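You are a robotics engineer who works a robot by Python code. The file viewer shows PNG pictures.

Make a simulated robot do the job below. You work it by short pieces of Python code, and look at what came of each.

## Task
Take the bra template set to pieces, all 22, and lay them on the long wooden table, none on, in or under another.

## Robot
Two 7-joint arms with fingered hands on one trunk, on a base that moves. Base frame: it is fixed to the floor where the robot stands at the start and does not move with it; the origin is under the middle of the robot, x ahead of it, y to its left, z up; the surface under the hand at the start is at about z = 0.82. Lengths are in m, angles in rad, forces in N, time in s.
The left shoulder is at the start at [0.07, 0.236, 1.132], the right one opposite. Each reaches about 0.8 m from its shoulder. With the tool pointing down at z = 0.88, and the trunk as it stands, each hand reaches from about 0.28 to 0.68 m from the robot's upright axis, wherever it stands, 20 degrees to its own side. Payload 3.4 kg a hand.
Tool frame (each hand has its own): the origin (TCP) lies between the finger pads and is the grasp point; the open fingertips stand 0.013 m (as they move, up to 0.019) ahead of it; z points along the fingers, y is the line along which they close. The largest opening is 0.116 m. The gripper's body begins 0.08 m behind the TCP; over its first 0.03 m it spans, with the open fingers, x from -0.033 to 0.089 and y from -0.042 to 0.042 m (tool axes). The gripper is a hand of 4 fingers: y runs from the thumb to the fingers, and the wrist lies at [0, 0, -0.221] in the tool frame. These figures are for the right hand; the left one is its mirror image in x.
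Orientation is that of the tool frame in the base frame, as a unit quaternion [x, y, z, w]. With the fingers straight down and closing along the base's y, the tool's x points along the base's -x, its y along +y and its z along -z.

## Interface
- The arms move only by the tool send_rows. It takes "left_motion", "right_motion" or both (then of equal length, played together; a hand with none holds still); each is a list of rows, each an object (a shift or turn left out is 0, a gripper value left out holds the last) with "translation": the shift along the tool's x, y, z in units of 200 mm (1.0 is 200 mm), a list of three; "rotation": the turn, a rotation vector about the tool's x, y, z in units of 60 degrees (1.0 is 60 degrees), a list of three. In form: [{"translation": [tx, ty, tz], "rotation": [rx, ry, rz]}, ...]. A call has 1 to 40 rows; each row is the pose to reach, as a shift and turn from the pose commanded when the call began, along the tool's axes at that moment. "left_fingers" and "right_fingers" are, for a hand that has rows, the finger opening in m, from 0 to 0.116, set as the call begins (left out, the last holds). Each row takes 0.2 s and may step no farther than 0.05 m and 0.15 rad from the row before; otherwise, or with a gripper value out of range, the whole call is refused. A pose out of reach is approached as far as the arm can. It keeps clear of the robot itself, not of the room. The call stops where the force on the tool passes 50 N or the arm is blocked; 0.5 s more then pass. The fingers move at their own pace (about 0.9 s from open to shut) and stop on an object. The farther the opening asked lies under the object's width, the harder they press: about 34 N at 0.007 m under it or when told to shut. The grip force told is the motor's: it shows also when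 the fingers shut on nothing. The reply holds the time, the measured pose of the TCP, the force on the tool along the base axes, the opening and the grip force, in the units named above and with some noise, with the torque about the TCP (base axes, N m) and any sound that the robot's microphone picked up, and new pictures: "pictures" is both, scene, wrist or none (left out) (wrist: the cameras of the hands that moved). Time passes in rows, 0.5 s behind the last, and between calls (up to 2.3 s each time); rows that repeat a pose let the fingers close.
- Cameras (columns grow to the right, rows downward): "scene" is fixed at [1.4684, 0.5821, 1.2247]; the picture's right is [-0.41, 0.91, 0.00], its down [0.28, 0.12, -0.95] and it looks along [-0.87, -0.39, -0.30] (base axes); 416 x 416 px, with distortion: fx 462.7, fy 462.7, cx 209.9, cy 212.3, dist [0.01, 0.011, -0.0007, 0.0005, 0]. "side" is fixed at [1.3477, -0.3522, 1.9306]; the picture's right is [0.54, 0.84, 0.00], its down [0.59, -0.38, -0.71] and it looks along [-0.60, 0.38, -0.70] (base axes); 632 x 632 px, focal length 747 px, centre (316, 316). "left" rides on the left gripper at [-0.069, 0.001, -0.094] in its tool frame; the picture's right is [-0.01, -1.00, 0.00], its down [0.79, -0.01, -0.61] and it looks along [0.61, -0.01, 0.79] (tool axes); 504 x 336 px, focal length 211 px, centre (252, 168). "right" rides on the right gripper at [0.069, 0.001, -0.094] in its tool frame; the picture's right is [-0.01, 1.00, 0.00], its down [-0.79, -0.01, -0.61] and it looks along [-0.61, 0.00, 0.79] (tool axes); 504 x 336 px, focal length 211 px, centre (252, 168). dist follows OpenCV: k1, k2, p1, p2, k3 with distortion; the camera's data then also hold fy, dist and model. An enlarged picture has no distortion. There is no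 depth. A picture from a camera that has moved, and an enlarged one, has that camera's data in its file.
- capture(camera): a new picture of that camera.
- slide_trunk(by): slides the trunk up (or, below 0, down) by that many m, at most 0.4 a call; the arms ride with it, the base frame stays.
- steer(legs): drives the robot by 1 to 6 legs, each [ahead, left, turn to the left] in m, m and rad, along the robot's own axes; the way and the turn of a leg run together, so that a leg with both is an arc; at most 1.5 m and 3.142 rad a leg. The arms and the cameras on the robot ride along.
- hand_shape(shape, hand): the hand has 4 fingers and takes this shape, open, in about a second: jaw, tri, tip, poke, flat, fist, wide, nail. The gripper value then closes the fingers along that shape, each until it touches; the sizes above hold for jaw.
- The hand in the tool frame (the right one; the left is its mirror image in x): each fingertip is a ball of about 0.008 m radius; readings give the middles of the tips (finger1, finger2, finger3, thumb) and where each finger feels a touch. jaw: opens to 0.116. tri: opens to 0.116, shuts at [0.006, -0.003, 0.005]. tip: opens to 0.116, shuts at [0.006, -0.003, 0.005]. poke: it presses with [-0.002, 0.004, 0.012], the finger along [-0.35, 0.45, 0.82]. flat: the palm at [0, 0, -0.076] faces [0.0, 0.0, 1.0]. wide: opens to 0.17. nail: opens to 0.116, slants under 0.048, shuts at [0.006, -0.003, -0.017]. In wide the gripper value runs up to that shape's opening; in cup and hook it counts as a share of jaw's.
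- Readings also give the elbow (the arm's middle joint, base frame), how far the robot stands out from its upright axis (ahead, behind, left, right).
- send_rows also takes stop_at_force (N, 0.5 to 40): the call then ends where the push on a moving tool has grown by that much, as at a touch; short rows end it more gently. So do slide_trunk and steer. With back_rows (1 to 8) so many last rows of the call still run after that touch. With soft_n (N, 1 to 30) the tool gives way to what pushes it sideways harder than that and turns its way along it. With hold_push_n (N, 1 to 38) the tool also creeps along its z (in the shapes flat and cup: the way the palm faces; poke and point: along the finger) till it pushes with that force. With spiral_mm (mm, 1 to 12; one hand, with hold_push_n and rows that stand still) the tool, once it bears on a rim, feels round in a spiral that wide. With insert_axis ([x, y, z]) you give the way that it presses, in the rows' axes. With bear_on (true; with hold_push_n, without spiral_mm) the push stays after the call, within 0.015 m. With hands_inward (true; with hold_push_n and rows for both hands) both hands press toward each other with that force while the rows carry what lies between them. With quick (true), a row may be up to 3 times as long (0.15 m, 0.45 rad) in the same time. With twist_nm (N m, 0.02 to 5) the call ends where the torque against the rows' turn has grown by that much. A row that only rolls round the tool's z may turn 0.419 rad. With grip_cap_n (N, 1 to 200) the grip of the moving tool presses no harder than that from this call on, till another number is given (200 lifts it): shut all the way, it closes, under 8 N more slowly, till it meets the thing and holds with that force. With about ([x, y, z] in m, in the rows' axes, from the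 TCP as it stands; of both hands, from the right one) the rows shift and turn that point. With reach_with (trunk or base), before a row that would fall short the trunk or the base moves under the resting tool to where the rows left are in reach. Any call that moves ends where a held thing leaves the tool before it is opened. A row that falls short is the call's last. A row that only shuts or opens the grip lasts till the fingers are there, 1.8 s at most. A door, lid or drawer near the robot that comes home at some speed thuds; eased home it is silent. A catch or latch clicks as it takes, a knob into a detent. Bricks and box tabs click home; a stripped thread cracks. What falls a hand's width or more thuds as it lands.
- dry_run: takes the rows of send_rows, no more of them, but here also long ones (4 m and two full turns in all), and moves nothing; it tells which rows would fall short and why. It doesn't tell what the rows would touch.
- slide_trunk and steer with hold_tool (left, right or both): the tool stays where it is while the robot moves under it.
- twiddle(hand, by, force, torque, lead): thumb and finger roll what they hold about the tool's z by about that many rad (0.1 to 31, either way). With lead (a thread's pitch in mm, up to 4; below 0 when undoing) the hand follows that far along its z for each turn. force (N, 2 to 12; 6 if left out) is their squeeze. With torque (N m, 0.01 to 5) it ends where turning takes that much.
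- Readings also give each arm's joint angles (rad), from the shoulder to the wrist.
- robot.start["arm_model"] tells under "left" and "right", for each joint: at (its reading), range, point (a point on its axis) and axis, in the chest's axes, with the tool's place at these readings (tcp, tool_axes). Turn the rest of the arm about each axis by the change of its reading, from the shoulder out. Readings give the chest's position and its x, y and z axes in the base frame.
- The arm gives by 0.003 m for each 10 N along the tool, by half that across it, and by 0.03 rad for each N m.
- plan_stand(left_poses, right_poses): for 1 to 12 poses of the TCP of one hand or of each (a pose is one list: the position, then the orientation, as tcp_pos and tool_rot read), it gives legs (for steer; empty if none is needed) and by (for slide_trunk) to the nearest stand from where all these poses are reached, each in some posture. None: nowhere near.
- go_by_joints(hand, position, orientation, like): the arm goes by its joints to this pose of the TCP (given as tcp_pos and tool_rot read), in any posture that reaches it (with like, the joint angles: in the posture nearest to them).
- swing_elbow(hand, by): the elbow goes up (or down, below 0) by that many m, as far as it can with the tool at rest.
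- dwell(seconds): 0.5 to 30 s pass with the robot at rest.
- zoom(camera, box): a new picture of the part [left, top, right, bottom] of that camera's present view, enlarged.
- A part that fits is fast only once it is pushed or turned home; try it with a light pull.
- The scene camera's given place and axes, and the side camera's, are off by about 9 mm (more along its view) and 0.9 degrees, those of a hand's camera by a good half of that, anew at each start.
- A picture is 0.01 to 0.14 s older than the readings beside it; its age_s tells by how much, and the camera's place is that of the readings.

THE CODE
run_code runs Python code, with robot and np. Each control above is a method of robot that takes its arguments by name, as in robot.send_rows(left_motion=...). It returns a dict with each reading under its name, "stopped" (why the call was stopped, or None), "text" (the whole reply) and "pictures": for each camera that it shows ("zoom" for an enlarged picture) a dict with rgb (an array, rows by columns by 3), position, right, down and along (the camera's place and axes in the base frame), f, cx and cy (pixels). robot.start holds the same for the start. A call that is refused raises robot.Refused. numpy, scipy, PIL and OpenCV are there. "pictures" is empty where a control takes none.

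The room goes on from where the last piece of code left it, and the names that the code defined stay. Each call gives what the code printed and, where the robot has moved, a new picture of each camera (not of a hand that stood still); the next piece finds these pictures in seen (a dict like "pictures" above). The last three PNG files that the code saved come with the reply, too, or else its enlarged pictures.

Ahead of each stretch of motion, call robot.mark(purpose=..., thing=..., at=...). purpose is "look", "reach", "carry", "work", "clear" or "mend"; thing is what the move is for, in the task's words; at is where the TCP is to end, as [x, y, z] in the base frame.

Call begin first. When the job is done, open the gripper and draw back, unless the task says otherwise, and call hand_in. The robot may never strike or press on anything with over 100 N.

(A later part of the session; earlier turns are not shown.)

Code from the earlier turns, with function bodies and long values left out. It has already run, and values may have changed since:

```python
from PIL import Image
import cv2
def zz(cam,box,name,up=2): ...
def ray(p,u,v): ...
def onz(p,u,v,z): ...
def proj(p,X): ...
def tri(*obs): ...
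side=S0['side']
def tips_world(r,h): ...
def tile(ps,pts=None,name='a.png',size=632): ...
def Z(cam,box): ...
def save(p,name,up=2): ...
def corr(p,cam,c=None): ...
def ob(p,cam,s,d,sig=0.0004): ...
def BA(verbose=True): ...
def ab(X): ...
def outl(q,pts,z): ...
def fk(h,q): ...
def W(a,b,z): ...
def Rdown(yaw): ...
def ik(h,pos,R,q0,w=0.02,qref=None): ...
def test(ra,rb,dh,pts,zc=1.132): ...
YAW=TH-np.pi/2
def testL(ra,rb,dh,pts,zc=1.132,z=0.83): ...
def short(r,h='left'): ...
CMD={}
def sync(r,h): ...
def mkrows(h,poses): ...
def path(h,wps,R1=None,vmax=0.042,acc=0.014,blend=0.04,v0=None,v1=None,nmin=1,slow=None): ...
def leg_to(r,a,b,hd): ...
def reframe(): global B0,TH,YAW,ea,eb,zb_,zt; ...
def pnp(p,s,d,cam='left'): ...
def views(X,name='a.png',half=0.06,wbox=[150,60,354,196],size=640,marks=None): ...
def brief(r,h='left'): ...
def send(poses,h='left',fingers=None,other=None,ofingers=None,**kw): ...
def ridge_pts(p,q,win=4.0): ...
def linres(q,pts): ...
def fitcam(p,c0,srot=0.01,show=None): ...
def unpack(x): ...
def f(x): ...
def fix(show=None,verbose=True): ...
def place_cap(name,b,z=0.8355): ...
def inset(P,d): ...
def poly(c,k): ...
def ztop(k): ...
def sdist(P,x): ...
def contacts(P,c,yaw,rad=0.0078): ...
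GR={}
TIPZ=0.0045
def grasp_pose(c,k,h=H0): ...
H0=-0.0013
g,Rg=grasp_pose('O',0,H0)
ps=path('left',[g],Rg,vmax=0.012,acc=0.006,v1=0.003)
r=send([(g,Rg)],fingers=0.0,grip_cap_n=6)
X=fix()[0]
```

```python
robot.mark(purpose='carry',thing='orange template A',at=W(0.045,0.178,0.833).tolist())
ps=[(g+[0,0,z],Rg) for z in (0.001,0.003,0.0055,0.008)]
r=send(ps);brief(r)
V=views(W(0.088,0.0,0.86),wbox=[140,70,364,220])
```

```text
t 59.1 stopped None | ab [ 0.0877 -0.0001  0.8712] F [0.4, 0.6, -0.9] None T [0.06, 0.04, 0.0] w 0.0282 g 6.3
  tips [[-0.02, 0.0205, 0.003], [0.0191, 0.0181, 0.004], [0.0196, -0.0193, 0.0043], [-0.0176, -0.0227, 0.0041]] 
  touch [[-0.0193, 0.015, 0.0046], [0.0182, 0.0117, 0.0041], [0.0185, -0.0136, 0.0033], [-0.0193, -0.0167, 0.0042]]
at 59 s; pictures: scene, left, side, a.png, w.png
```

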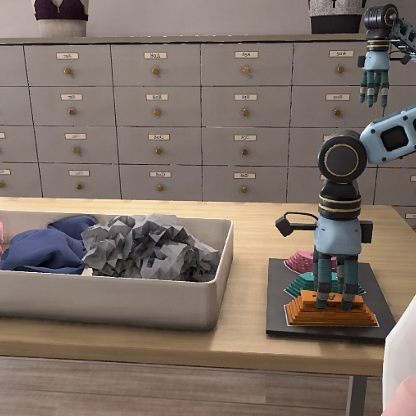

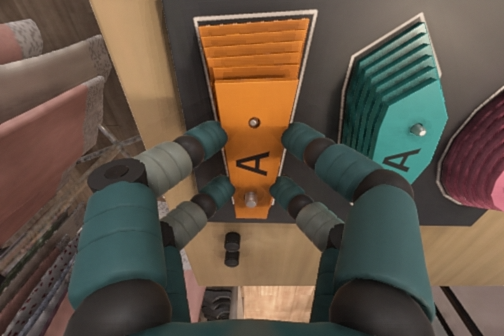

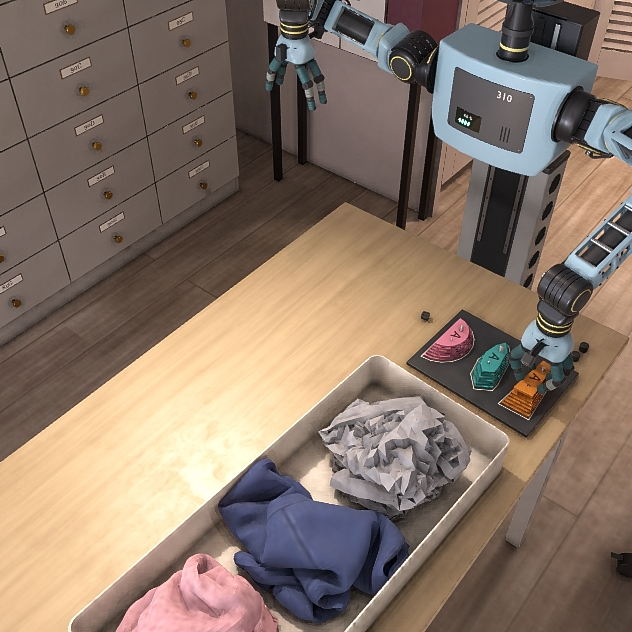

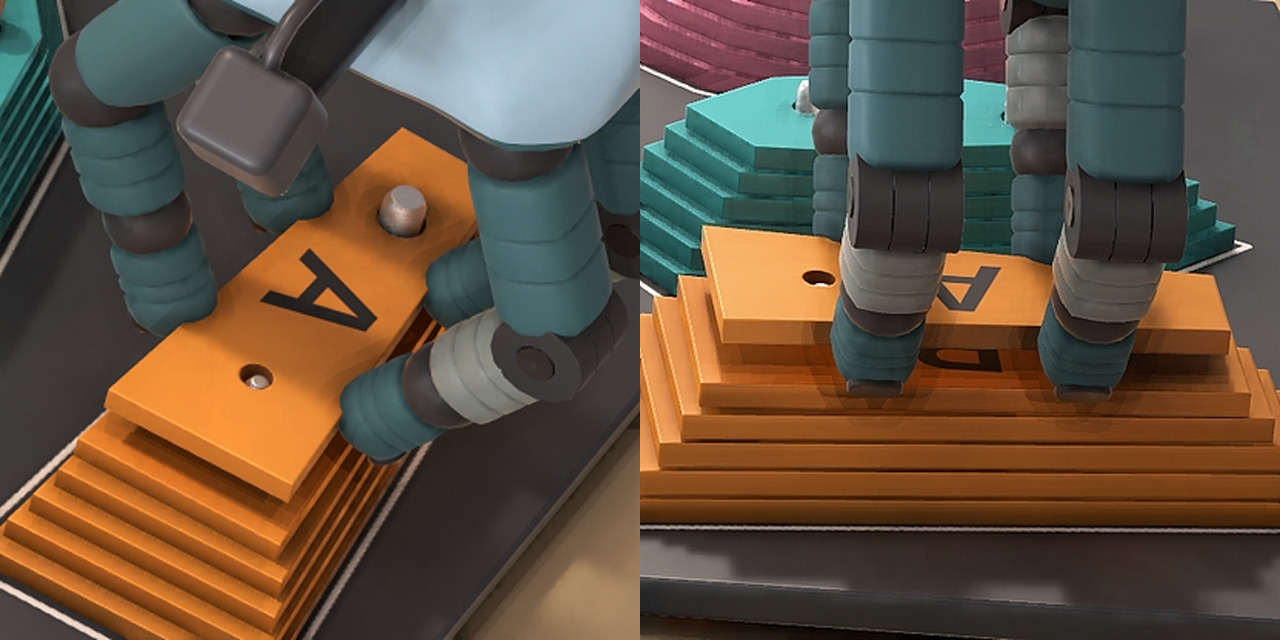

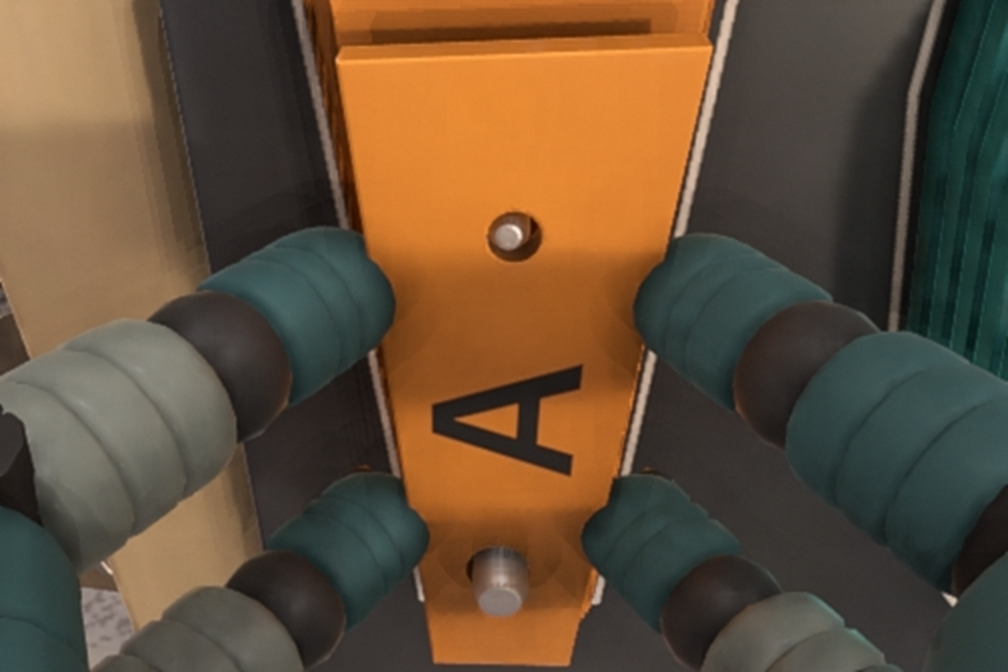

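```python
ZPL=0.8325
def carry_path(a,b,Rp=None,zl=0.897):
    p=ab(CMD['left'][0]);tg=W(a,b,ZPL)
    up=zl-p[2]
    ps=path('left',[W(p[0],p[1],zl+0.022),W(a,b,zl+0.008),tg],None,blend=[0.022,0.04],vmax=0.04,acc=0.012,v0=0.004,v1=0.002,slow=(max(0,up-0.008),0.011,0.003,0.004))
    return ps,tg
ps,tg=carry_path(0.045,0.178);print(len(ps))
r=send(ps,grip_cap_n=4);brief(r)
V=views(tg,wbox=[140,70,364,220],half=0.08)
```

```text
12
t 62.1 stopped None | ab [0.0443 0.1799 0.834 ] F [-0.5, 2.0, 1.6] None T [-0.08, 0.01, -0.04] w 0.0282 g 4.1
  tips [[-0.0193, 0.0206, 0.0045], [0.0191, 0.0181, 0.004], [0.0196, -0.0193, 0.0043], [-0.0176, -0.0227, 0.0041]] 
  touch [[-0.0186, 0.0173, 0.0064], [0.0181, 0.0127, 0.004], [0.0185, -0.0126, 0.0045], [-0.0201, -0.0203, 0.0077]]
at 62 s; pictures: scene, left, side, a.png, w.png
```

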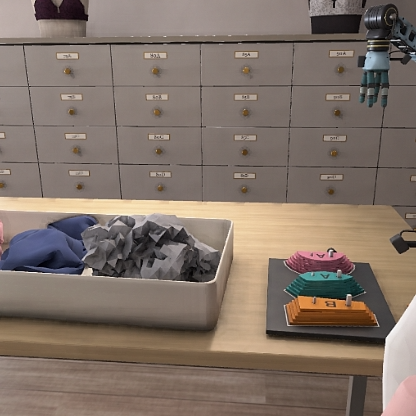

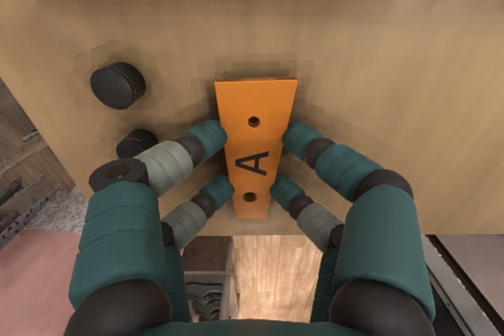

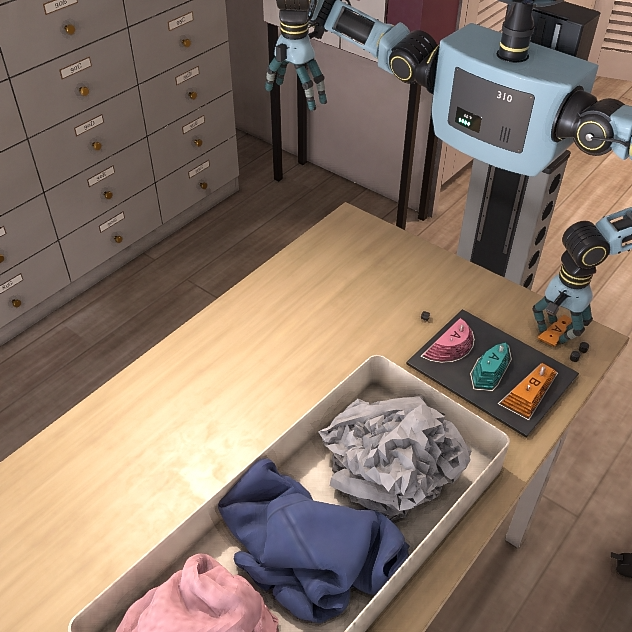

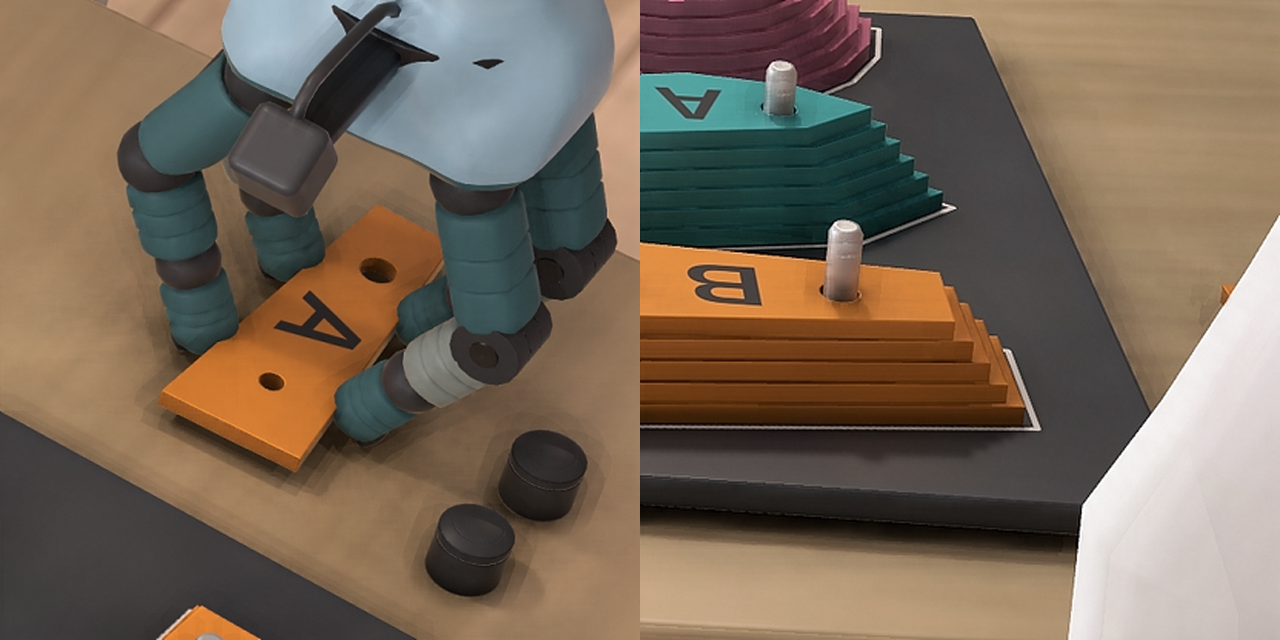

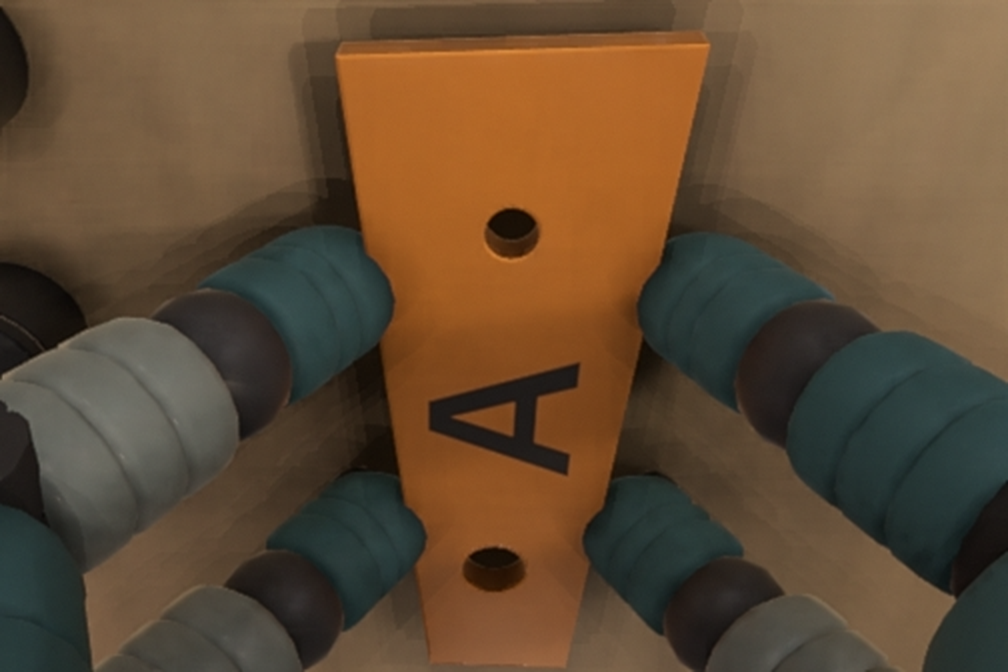

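```python
qq=corr(seen['left'],'left')
print([ab(onz(qq,u,v,0.819)) for u,v in((200,235.5),(300,235),(480,234))])
qs=corr(side,'side')
for n,uv in dict(tNL=(345.5,202.5),tFL=(627,340),nearedge=(0,461),faredge=(427,630)).items(): print(n,ab(onz(qs,*uv,0.819)))
PL={('O',0):(0.045,0.178),('O',1):(-0.019,0.178),('O',2):(-0.087,0.177),('O',3):(-0.159,0.173),('O',4):(-0.235,0.168),('O',5):(-0.314,0.163),
    ('T',0):(-0.387,0.165),('T',1):(-0.453,0.165),('P',0):(-0.520,0.165),
    ('T',2):(-0.255,0.024),('T',3):(-0.335,0.018),('T',4):(-0.417,0.028),('T',5):(-0.503,0.028),
    ('P',1):(-0.192,-0.118),('P',2):(-0.265,-0.118),('P',3):(-0.342,-0.124),('P',4):(-0.423,-0.122),('P',5):(-0.507,-0.126)}
def placed(key,pos=None):
    a,b=PL[key] if pos is None else pos
    return poly(*key)-GR[key]['c']+[a,b]
def drawlay(name='a.png'):
    im=np.full((800,1300,3),255,np.uint8);f=lambda P:(np.c_[(np.array(P)[:,0]+0.62)*1500,(0.28-np.array(P)[:,1])*1500]).astype(np.int32)
    cv2.polylines(im,[f([(-0.558,-0.25),(-0.573,0.243),(0.165,0.258),(0.187,-0.25)])],False,(120,80,0),2)
    cv2.polylines(im,[f([(-0.134,-0.1),(-0.134,0.1),(0.135,0.1),(0.135,-0.1)])],True,(0,0,0),2)
    cv2.polylines(im,[f([(-0.157,-0.26),(-0.157,-0.177),(0.135,-0.177),(0.135,-0.26)])],False,(100,100,100),2)
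    for x in((0.11,0.137),(0.11,0.173),(-0.1815,0.0325)): cv2.circle(im,tuple(f([x])[0]),15,(0,0,0),-1)
    for key in PL:
        cv2.fillPoly(im,[f(placed(key))],{'O':(240,140,20),'T':(0,160,150),'P':(240,110,160)}[key[0]])
    for key in PL:
        g=GR[key];ya=np.array([np.cos(g['yaw']),np.sin(g['yaw'])]);xa=np.array([-ya[1],ya[0]]);hw=g['w']/2+0.008+0.005
        for sx in(-1,1):
            for sy in(-1,1): cv2.circle(im,tuple(f([np.array(PL[key])+xa*sx*0.019+ya*sy*hw])[0]),13,(0,0,255),1)
    Image.fromarray(im).save(name)
drawlay()
```

```text
[array([0.0898, 0.2651, 0.819 ]), array([0.0039, 0.2619, 0.819 ]), array([-0.1468,  0.2561,  0.819 ])]
tNL [-0.5698  0.2385  0.819 ]
tFL [0.1653 0.258  0.819 ]
nearedge [-0.5379 -0.7569  0.819 ]
faredge [ 0.2006 -0.5034  0.819 ]
at 62 s; pictures: a.png
```

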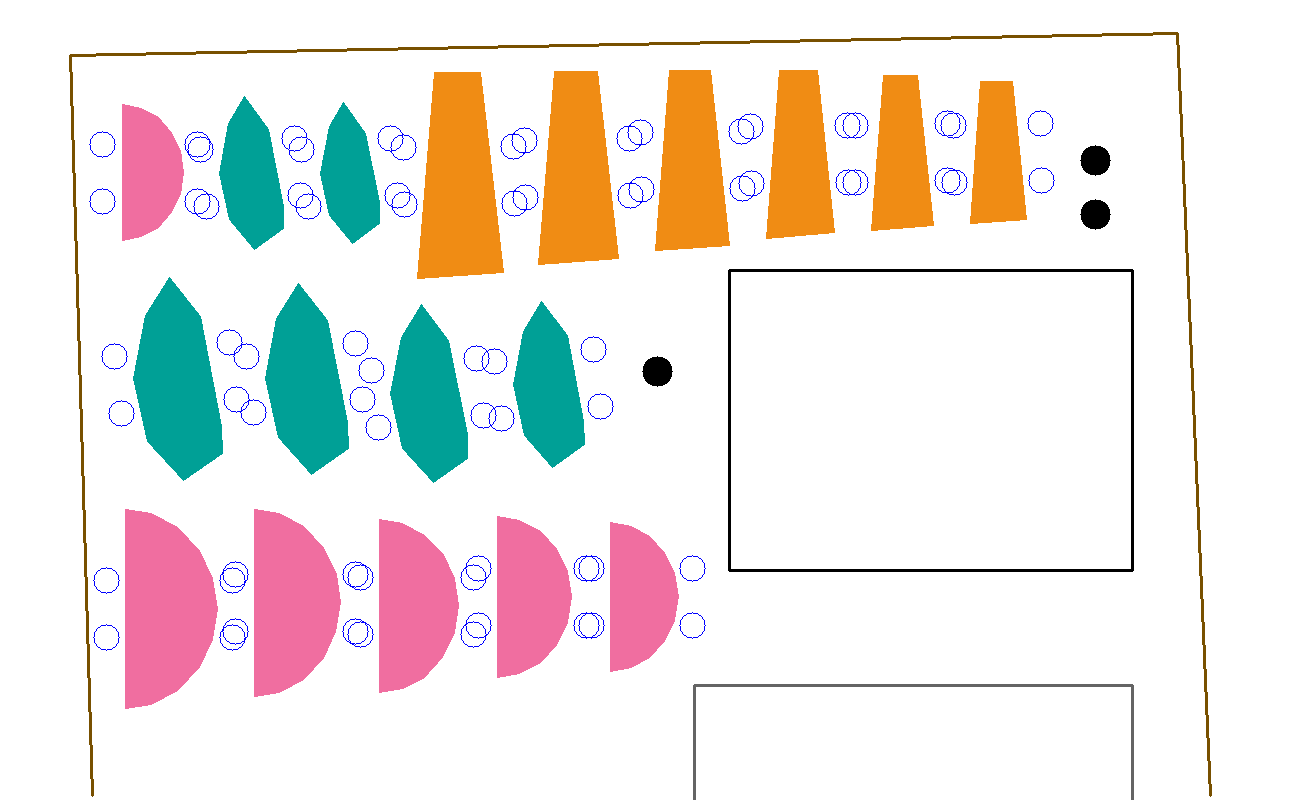

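```python
NAME={'O':'orange','T':'teal','P':'pink'};ZPL=0.8330
def nm(key): return '%s template %s'%(NAME[key[0]],'ABCDEF'[key[1]])
def release(key):
    robot.mark(purpose='clear',thing=nm(key),at=CMD['left'][0].tolist())
    r=send([CMD['left']],fingers=GR[key]['w']+0.011);brief(r);return r
def checked(ps,**kw):
    d=robot.dry_run(left_motion=mkrows('left',ps))
    if 'every row is in reach' not in d['text']: print(d['text']);raise RuntimeError('reach')
    r=send(ps,**kw)
    if r['stopped'] or 'out of reach' in r['text']: brief(r);raise RuntimeError('stopped')
    return r
def reach(key,h=None,extra=0.014):
    g,Rg=grasp_pose(*key,H0 if h is None else h);p=ab(CMD['left'][0])
    robot.mark(purpose='reach',thing=nm(key),at=g.tolist())
    top=np.r_[g[:2],0.915]
    ps=path('left',[W(p[0],p[1],0.905),top,g],Rg,blend=[0.045,0.025],vmax=0.045,acc=0.014,v1=0.003,slow=(0,0.01,0.004,0.005))
    r=checked(ps,fingers=GR[key]['w']+extra);brief(r)
    return g,Rg
def grip(key,g,Rg,force=6):
    X,q,p,n,e=fix();err=X-g;E=ab(X)-ab(g)
    assert n>50 and e<0.3 and np.linalg.norm(err)<0.005,'fix'
    if abs(E[2])>0.0008 or abs(E[0])>0.0012:
        CMD['left']=(X,Rg);r=send([(g,Rg)]);print('trim',E)
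    else: CMD['left']=(X,Rg)
    robot.mark(purpose='carry',thing=nm(key),at=W(*PL[key],ZPL).tolist())
    r=send([CMD['left']],fingers=0.0,grip_cap_n=force);brief(r);return r
def lift(key,dz=0.008):
    g,Rg=CMD['left']
    r=send([(g+[0,0,z*dz/0.008],Rg) for z in (0.001,0.003,0.0055,0.008)]);brief(r);return r
release(('O',0))
key=('O',1);g,Rg=reach(key);grip(key,g,Rg);lift(key)
V=views(W(0.088,0.0,0.86),wbox=[140,70,364,220])
```

```text
t 63.5 stopped None | ab [0.0445 0.1787 0.8339] F [-0.7, -0.1, 0.2] [-0.38, 0.16, 1.41] T [-0.02, 0.03, -0.02] w 0.0405 g 0.1
  tips [[-0.0192, 0.0264, 0.0035], [0.0194, 0.0243, 0.0037], [0.0189, -0.0244, 0.0039], [-0.0184, -0.0291, 0.0038]] 
  touch [None, None, None, [-0.0224, -0.0319, 0.0129]]
t 66.2 stopped None | ab [0.0874 0.0015 0.8584] F [-0.2, 0.1, 0.0] None T [0.01, 0.0, 0.02] w 0.0492 g 0.0
  tips [[-0.019, 0.0317, 0.0039], [0.019, 0.0323, 0.0051], [0.0193, -0.033, 0.0049], [-0.0179, -0.0321, 0.005]] 
  touch None
fix [ 0.0894 -0.0001  0.8583] n 175 res 0.12 | cmd [0.0884 0.     0.8584] | reading-OFF [0.0888 0.0024 0.8575]
t 67.7 stopped None | ab [0.087  0.0014 0.8588] F [-0.6, 0.2, 2.5] [-0.34, -0.25, 0.65] T [-0.02, 0.0, 0.02] w 0.0326 g 5.1
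  tips [[-0.019, 0.025, 0.0044], [0.0188, 0.0204, 0.0039], [0.0193, -0.0207, 0.0037], [-0.0184, -0.0235, 0.004]] 
  touch [[-0.0193, 0.0181, 0.007], [0.0176, 0.015, 0.0057], [0.0178, -0.0157, 0.0055], [-0.0191, -0.0186, 0.0063]]
t 68.9 stopped None | ab [0.0875 0.0002 0.866 ] F [-0.8, 1.5, 0.2] None T [0.02, 0.0, 0.0] w 0.0313 g 6.4
  tips [[-0.0191, 0.0211, 0.0037], [0.0192, 0.0192, 0.0039], [0.0192, -0.0205, 0.0041], [-0.0184, -0.0235, 0.004]] 
  touch [[-0.0188, 0.0172, 0.0039], [0.0177, 0.0134, 0.0041], [0.0185, -0.0156, 0.0046], [-0.0189, -0.0179, 0.0044]]
at 69 s; pictures: scene, left, side, a.png, w.png
```

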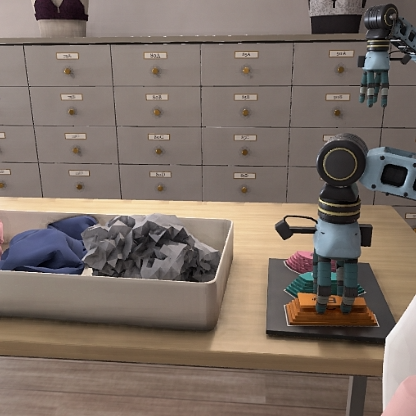

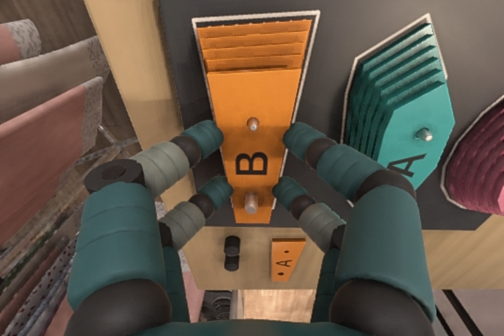

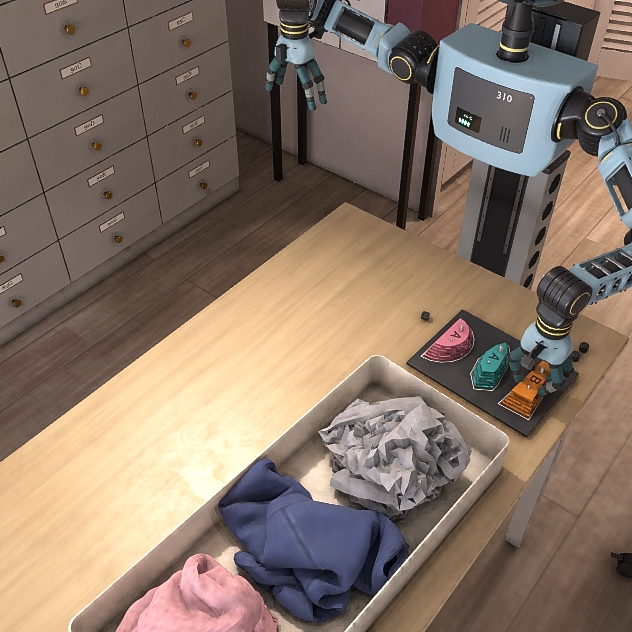

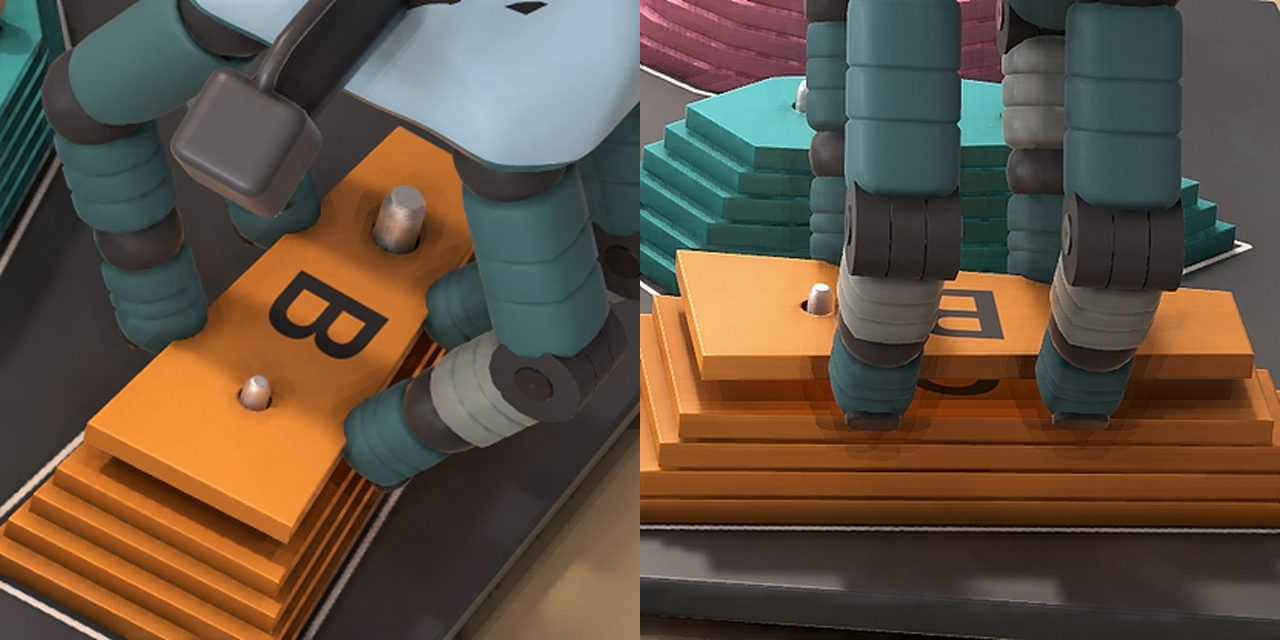

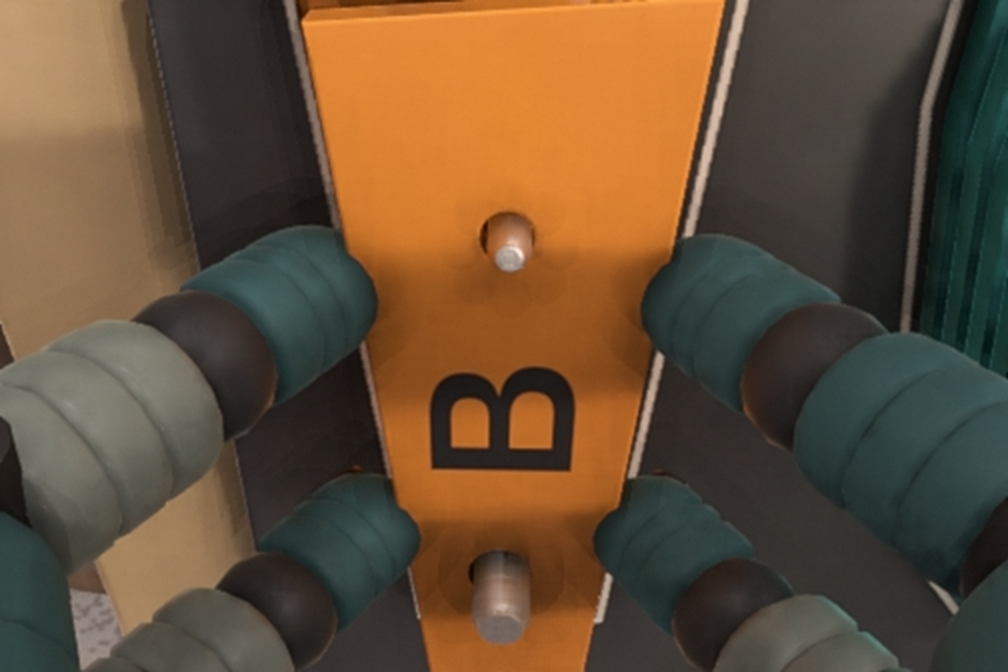

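```python
def carry(key,pos=None,force=4):
    a,b=PL[key] if pos is None else pos
    ps,tg=carry_path(a,b)
    r=checked(ps,grip_cap_n=force);brief(r);return r
carry(('O',1));release(('O',1))
H0=-0.002
key=('O',2);g,Rg=reach(key);grip(key,g,Rg);lift(key)
V=views(W(0.088,0.0,0.855),wbox=[140,70,364,220])
```

```text
t 71.8 stopped None | ab [-0.0207  0.1787  0.8333] F [0.6, 0.8, 1.3] None T [0.01, 0.01, -0.02] w 0.0308 g 3.7
  tips [[-0.0189, 0.0233, 0.0037], [0.0186, 0.0198, 0.0034], [0.0192, -0.0205, 0.0041], [-0.0184, -0.0235, 0.004]] 
  touch [[-0.0203, 0.0192, 0.0057], [0.0173, 0.0144, 0.0037], [0.018, -0.0147, 0.0032], [-0.0189, -0.0179, 0.0033]]
t 72.8 stopped None | ab [-0.0212  0.1786  0.8335] F [0.2, -0.3, 0.8] [0.15, -0.13, 0.26] T [-0.01, -0.03, 0.01] w 0.0463 g 0.1
  tips [[-0.0183, 0.0316, 0.005], [0.0191, 0.0301, 0.0037], [0.0195, -0.0314, 0.0048], [-0.018, -0.0305, 0.0034]] 
  touch None
t 75.5 stopped None | ab [0.0862 0.0002 0.8528] F [-1.0, -0.4, 0.4] None T [-0.03, -0.02, -0.01] w 0.0517 g 0.1
  tips [[-0.0184, 0.0337, 0.0049], [0.0187, 0.0349, 0.0044], [0.0189, -0.0335, 0.0054], [-0.0177, -0.0334, 0.0041]] 
  touch None
fix [ 0.0875 -0.0007  0.8516] n 148 res 0.19 | cmd [ 0.0882 -0.      0.8529] | reading-OFF [0.0876 0.0011 0.8519]
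trim [-0.0007 -0.0007 -0.0012]
t 77.5 stopped None | ab [ 0.0862 -0.0001  0.8543] F [-1.0, 0.1, 2.4] [-0.04, -0.02, 0.26] T [-0.01, 0.01, 0.06] w 0.0347 g 5.7
  tips [[-0.0199, 0.0254, 0.0046], [0.0195, 0.022, 0.0037], [0.0195, -0.022, 0.0045], [-0.0185, -0.0241, 0.0044]] 
  touch [[-0.0193, 0.0217, 0.0064], [0.018, 0.0171, 0.0074], [0.0177, -0.0175, 0.0073], [-0.019, -0.0189, 0.0056]]
t 78.7 stopped None | ab [0.0863 0.0006 0.8612] F [0.9, -1.0, -1.4] None T [0.01, -0.02, 0.05] w 0.0333 g 5.3
  tips [[-0.0197, 0.0243, 0.0045], [0.0194, 0.0206, 0.0039], [0.0186, -0.0208, 0.0047], [-0.0175, -0.0241, 0.0043]] 
  touch [[-0.0193, 0.0197, 0.0037], [0.0181, 0.0155, 0.0041], [0.0179, -0.0153, 0.0038], [-0.0195, -0.0196, 0.0038]]
at 79 s; pictures: scene, left, side, a.png, w.png
```

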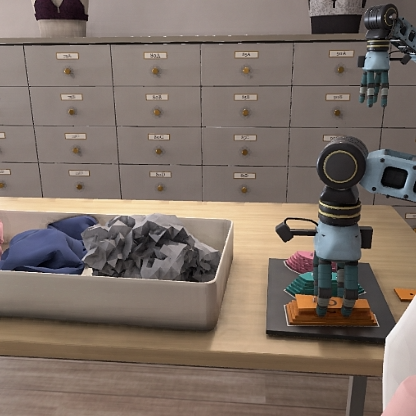

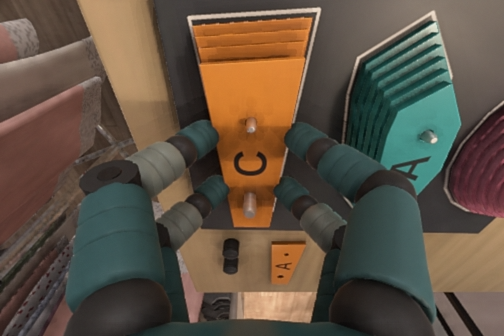

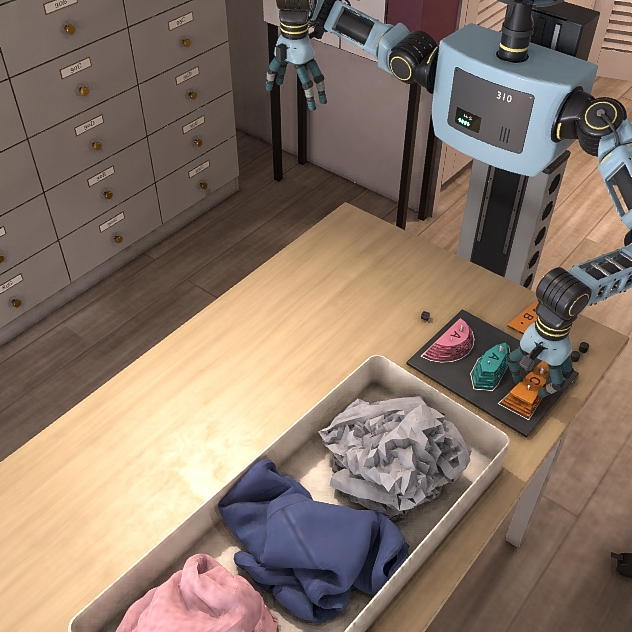

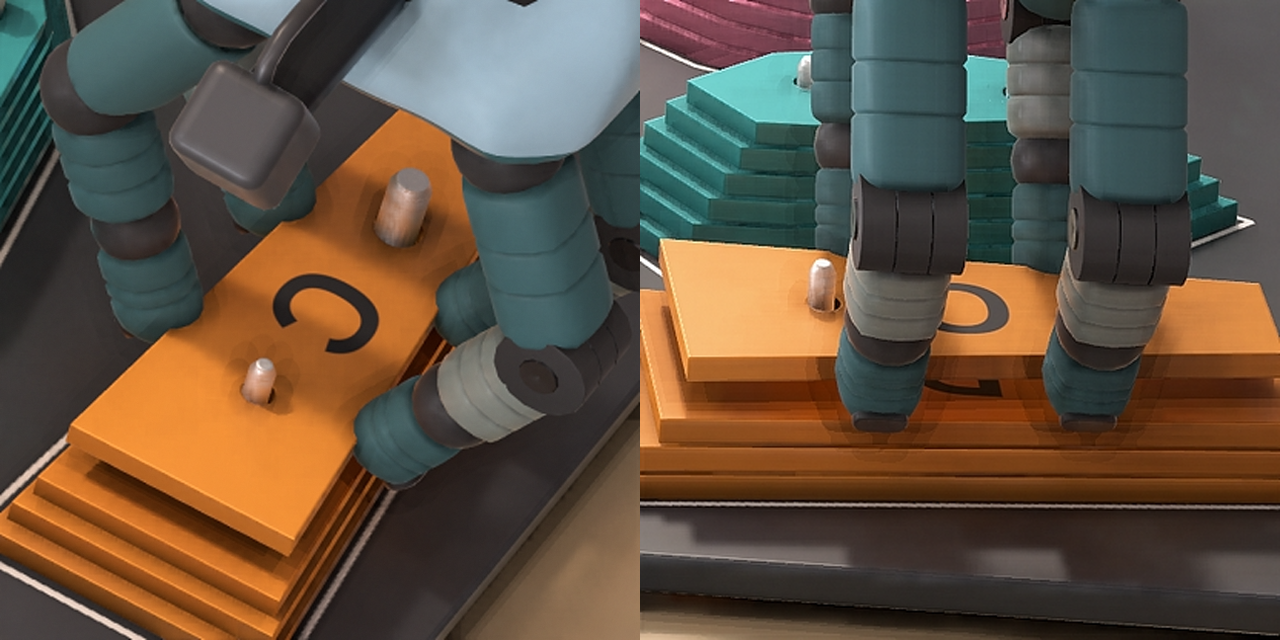

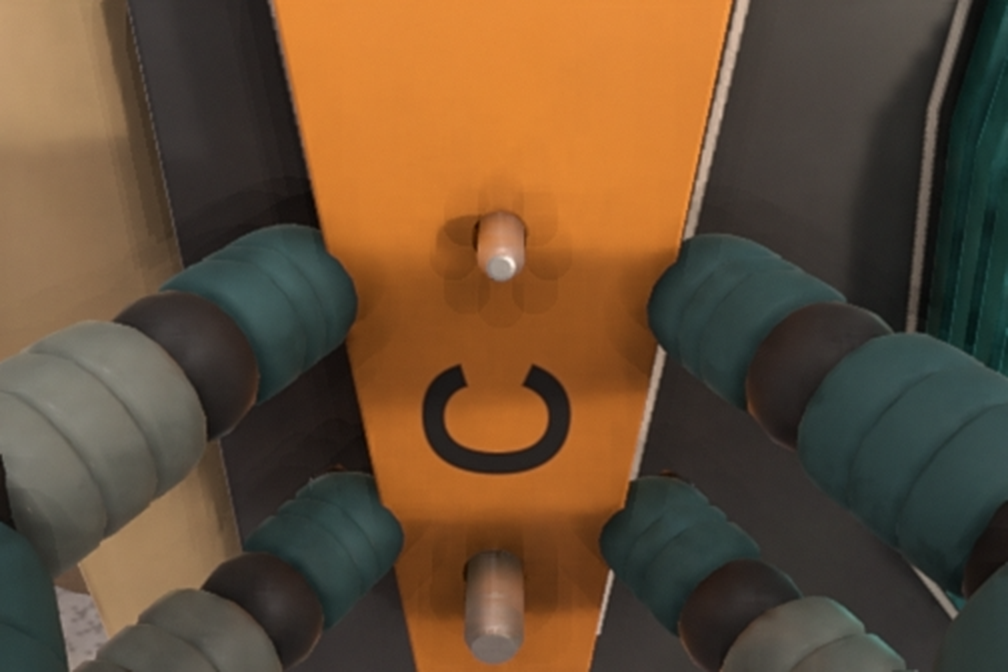

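```python
def grip(key,g,Rg,force=6):
    X,q,p,n,e=fix();err=X-g;E=ab(X)-ab(g)
    assert n>50 and e<0.3 and np.linalg.norm(err)<0.005,'fix'
    if E[2]>0.0009 or E[2]<-0.0014 or abs(E[0])>0.0015 or abs(E[1])>0.003:
        CMD['left']=(X,Rg);r=send([(g,Rg)]);print('trim',E)
    else: CMD['left']=(g+0.5*err,Rg)
    robot.mark(purpose='carry',thing=nm(key),at=W(*PL[key],ZPL).tolist())
    r=send([CMD['left']],fingers=0.0,grip_cap_n=force);brief(r);return r
carry(('O',2));release(('O',2))
key=('O',3);g,Rg=reach(key);grip(key,g,Rg);lift(key)
V=views(W(0.088,0.0,0.85),wbox=[140,70,364,220])
```

```text
t 82.0 stopped None | ab [-0.0888  0.1787  0.8333] F [-0.2, 0.2, 0.1] None T [-0.02, -0.03, -0.03] w 0.0332 g 3.9
  tips [[-0.0197, 0.0243, 0.0045], [0.0194, 0.0206, 0.0039], [0.0194, -0.0226, 0.0035], [-0.018, -0.0252, 0.0033]] 
  touch [[-0.0194, 0.0211, 0.0039], [0.0181, 0.0164, 0.0039], [0.0181, -0.0159, 0.0037], [-0.0194, -0.0184, 0.0038]]
t 83.1 stopped None | ab [-0.0888  0.1788  0.8334] F [0.0, 0.6, 0.1] [-0.02, -0.15, -0.19] T [-0.02, -0.03, -0.02] w 0.0489 g 0.1
  tips [[-0.0187, 0.0313, 0.0043], [0.0195, 0.0331, 0.0052], [0.0187, -0.0316, 0.0049], [-0.0181, -0.0326, 0.0039]] 
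  touch None
t 86.0 stopped None | ab [0.0855 0.0006 0.8496] F [-0.5, 0.2, 0.2] None T [0.02, 0.02, -0.01] w 0.0545 g 0.0
  tips [[-0.0189, 0.0348, 0.0049], [0.0201, 0.0346, 0.0048], [0.0195, -0.0351, 0.0046], [-0.0177, -0.0349, 0.0038]] 
  touch None
fix [0.0879 0.0003 0.8489] n 126 res 0.2 | cmd [0.088 0.    0.848] | reading-OFF [0.0869 0.0015 0.8487]
trim [-0.0001  0.0003  0.001 ]
t 87.9 stopped None | ab [0.0852 0.0009 0.8496] F [0.3, 0.7, 2.3] [-0.12, -0.06, 0.34] T [-0.01, -0.01, -0.01] w 0.037 g 5.4
  tips [[-0.0187, 0.0282, 0.0039], [0.0183, 0.0239, 0.0042], [0.0191, -0.0241, 0.004], [-0.0183, -0.0275, 0.0041]] 
  touch [[-0.0188, 0.0231, 0.0069], [0.0184, 0.0189, 0.0074], [0.0176, -0.0177, 0.0065], [-0.0186, -0.02, 0.0074]]
t 89.1 stopped None | ab [0.0871 0.0009 0.8561] F [-0.9, -0.3, -0.2] None T [0.01, 0.02, 0.02] w 0.0356 g 6.0
  tips [[-0.0185, 0.0263, 0.0039], [0.0194, 0.0229, 0.0038], [0.0185, -0.023, 0.0042], [-0.0175, -0.0265, 0.0044]] 
  touch [[-0.0186, 0.021, 0.0047], [0.0181, 0.0185, 0.0044], [0.0176, -0.0169, 0.0033], [-0.0191, -0.0204, 0.0041]]
at 89 s; pictures: scene, left, side, a.png, w.png
```

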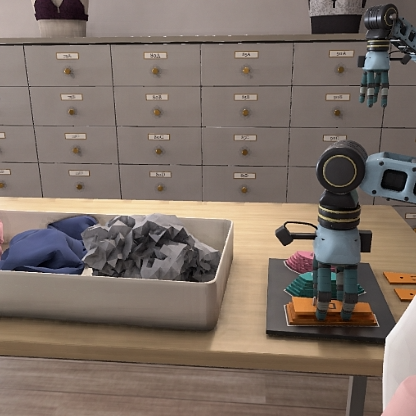

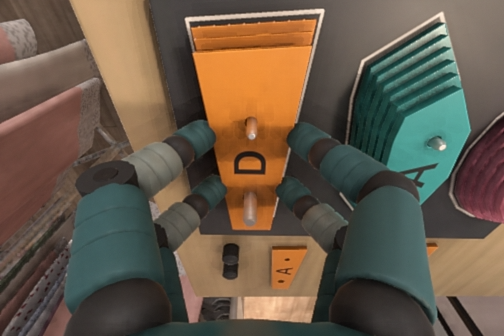

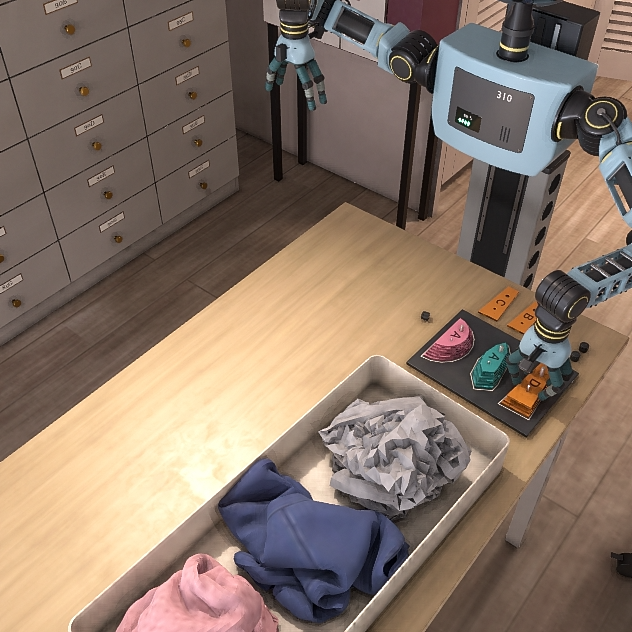

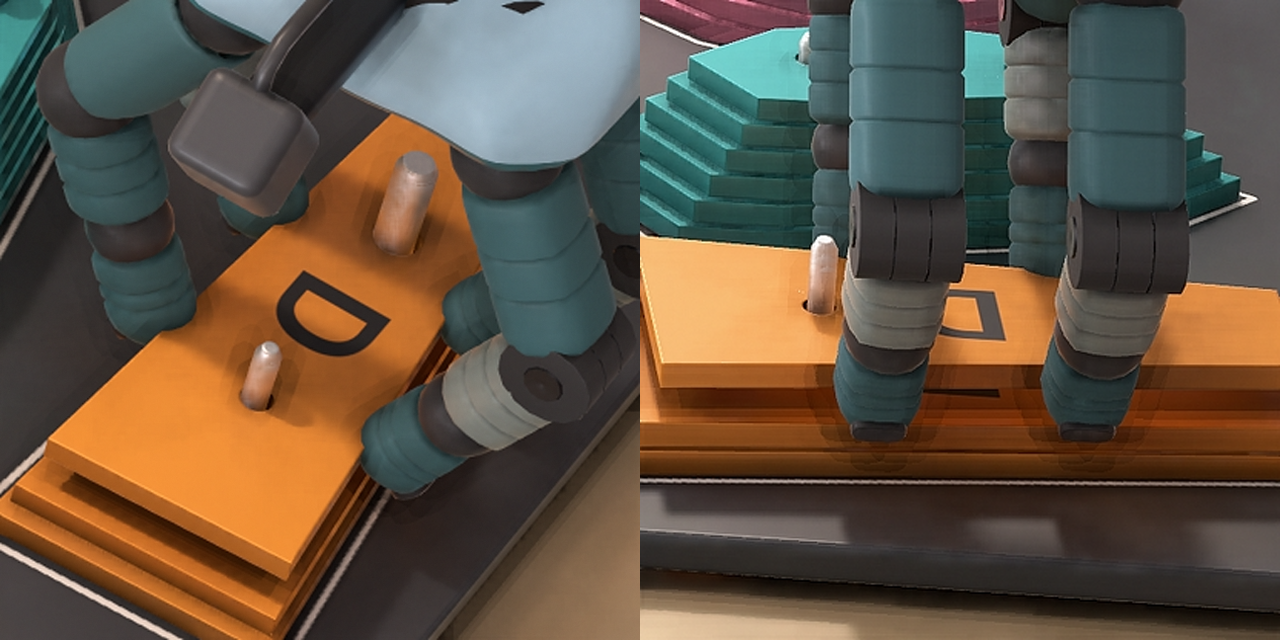

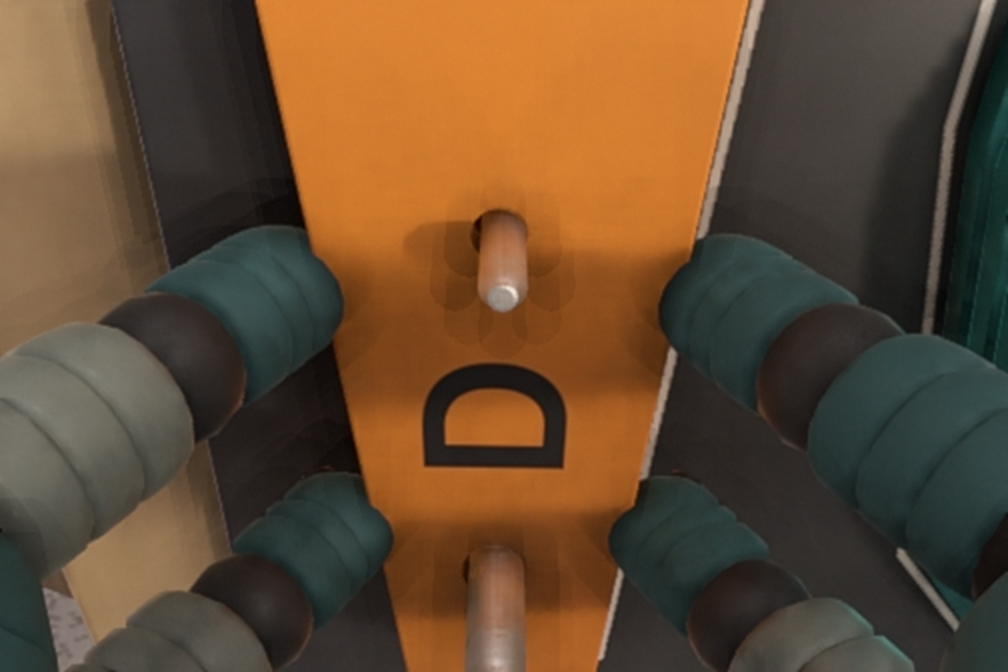

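```python
def grip(key,g,Rg,force=6):
    X,q,p,n,e=fix();err=X-g;E=ab(X)-ab(g)
    assert n>50 and e<0.3 and np.linalg.norm(err)<0.005,'fix'
    if E[2]>0.0013 or E[2]<-0.0016 or abs(E[0])>0.0016 or abs(E[1])>0.003:
        CMD['left']=(X,Rg);r=send([(g,Rg)]);print('trim',E)
    else: CMD['left']=(g+0.5*err,Rg)
    robot.mark(purpose='carry',thing=nm(key),at=W(*PL[key],ZPL).tolist())
    r=send([CMD['left']],fingers=0.0,grip_cap_n=force);brief(r);return r
carry(('O',3));release(('O',3))
key=('O',4);g,Rg=reach(key,-0.0018);grip(key,g,Rg);lift(key)
V=views(W(0.088,0.0,0.845),wbox=[140,70,364,220])
```

```text
t 92.7 stopped None | ab [-0.1603  0.1759  0.8339] F [0.3, -0.4, -0.1] None T [0.02, -0.03, 0.01] w 0.0363 g 4.0
  tips [[-0.0186, 0.0269, 0.0044], [0.0194, 0.0229, 0.0038], [0.0185, -0.023, 0.0042], [-0.0175, -0.0265, 0.0044]] 
  touch [[-0.0198, 0.0214, 0.0038], [0.0184, 0.0174, 0.0041], [0.0181, -0.0169, 0.0046], [-0.0193, -0.0195, 0.0046]]
t 93.7 stopped None | ab [-0.1603  0.1759  0.834 ] F [0.6, 1.2, 0.9] [-0.09, -0.21, -0.2] T [-0.01, 0.02, 0.01] w 0.0522 g 0.1
  tips [[-0.0192, 0.0344, 0.0037], [0.0193, 0.0339, 0.0049], [0.0189, -0.0345, 0.0054], [-0.018, -0.0343, 0.0049]] 
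  touch None
t 96.8 stopped None | ab [0.0867 0.0006 0.8445] F [1.0, -1.0, 2.9] None T [-0.07, 0.04, 0.0] w 0.0574 g 0.1
  tips [[-0.0192, 0.0369, 0.0045], [0.0193, 0.0372, 0.005], [0.0189, -0.0371, 0.0047], [-0.0177, -0.0377, 0.0058]] 
  touch [None, [0.0172, 0.041, 0.0126], None, [-0.021, -0.0402, 0.0129]]
fix [0.0891 0.0004 0.8436] n 124 res 0.19 | cmd [ 0.0878 -0.      0.8433] | reading-OFF [0.0881 0.0015 0.8436]
t 97.6 stopped None | ab [ 0.0861 -0.0007  0.844 ] F [-0.9, -0.1, 4.1] [-0.26, 0.06, 4.37] T [-0.05, 0.06, -0.03] w 0.043 g 0.1
  tips [[-0.0187, 0.0304, 0.0049], [0.0187, 0.0297, 0.0047], [0.0186, -0.0303, 0.0053], [-0.0183, -0.0301, 0.0044]] 
  touch [[-0.0186, 0.0276, 0.0103], [0.0182, 0.0324, 0.0141], [0.0176, -0.0322, 0.0137], [-0.0205, -0.0306, 0.0125]]
t 98.9 stopped None | ab [0.0855 0.0012 0.8507] F [-0.1, 0.9, -0.2] None T [0.02, 0.01, -0.02] w 0.0386 g 5.8
  tips [[-0.0188, 0.029, 0.0043], [0.0195, 0.0247, 0.0043], [0.0195, -0.0248, 0.0043], [-0.0182, -0.0276, 0.0043]] 
  touch [[-0.019, 0.0229, 0.0048], [0.0188, 0.0194, 0.0043], [0.0186, -0.0185, 0.0037], [-0.0187, -0.0228, 0.0039]]
at 99 s; pictures: scene, left, side, a.png, w.png
```

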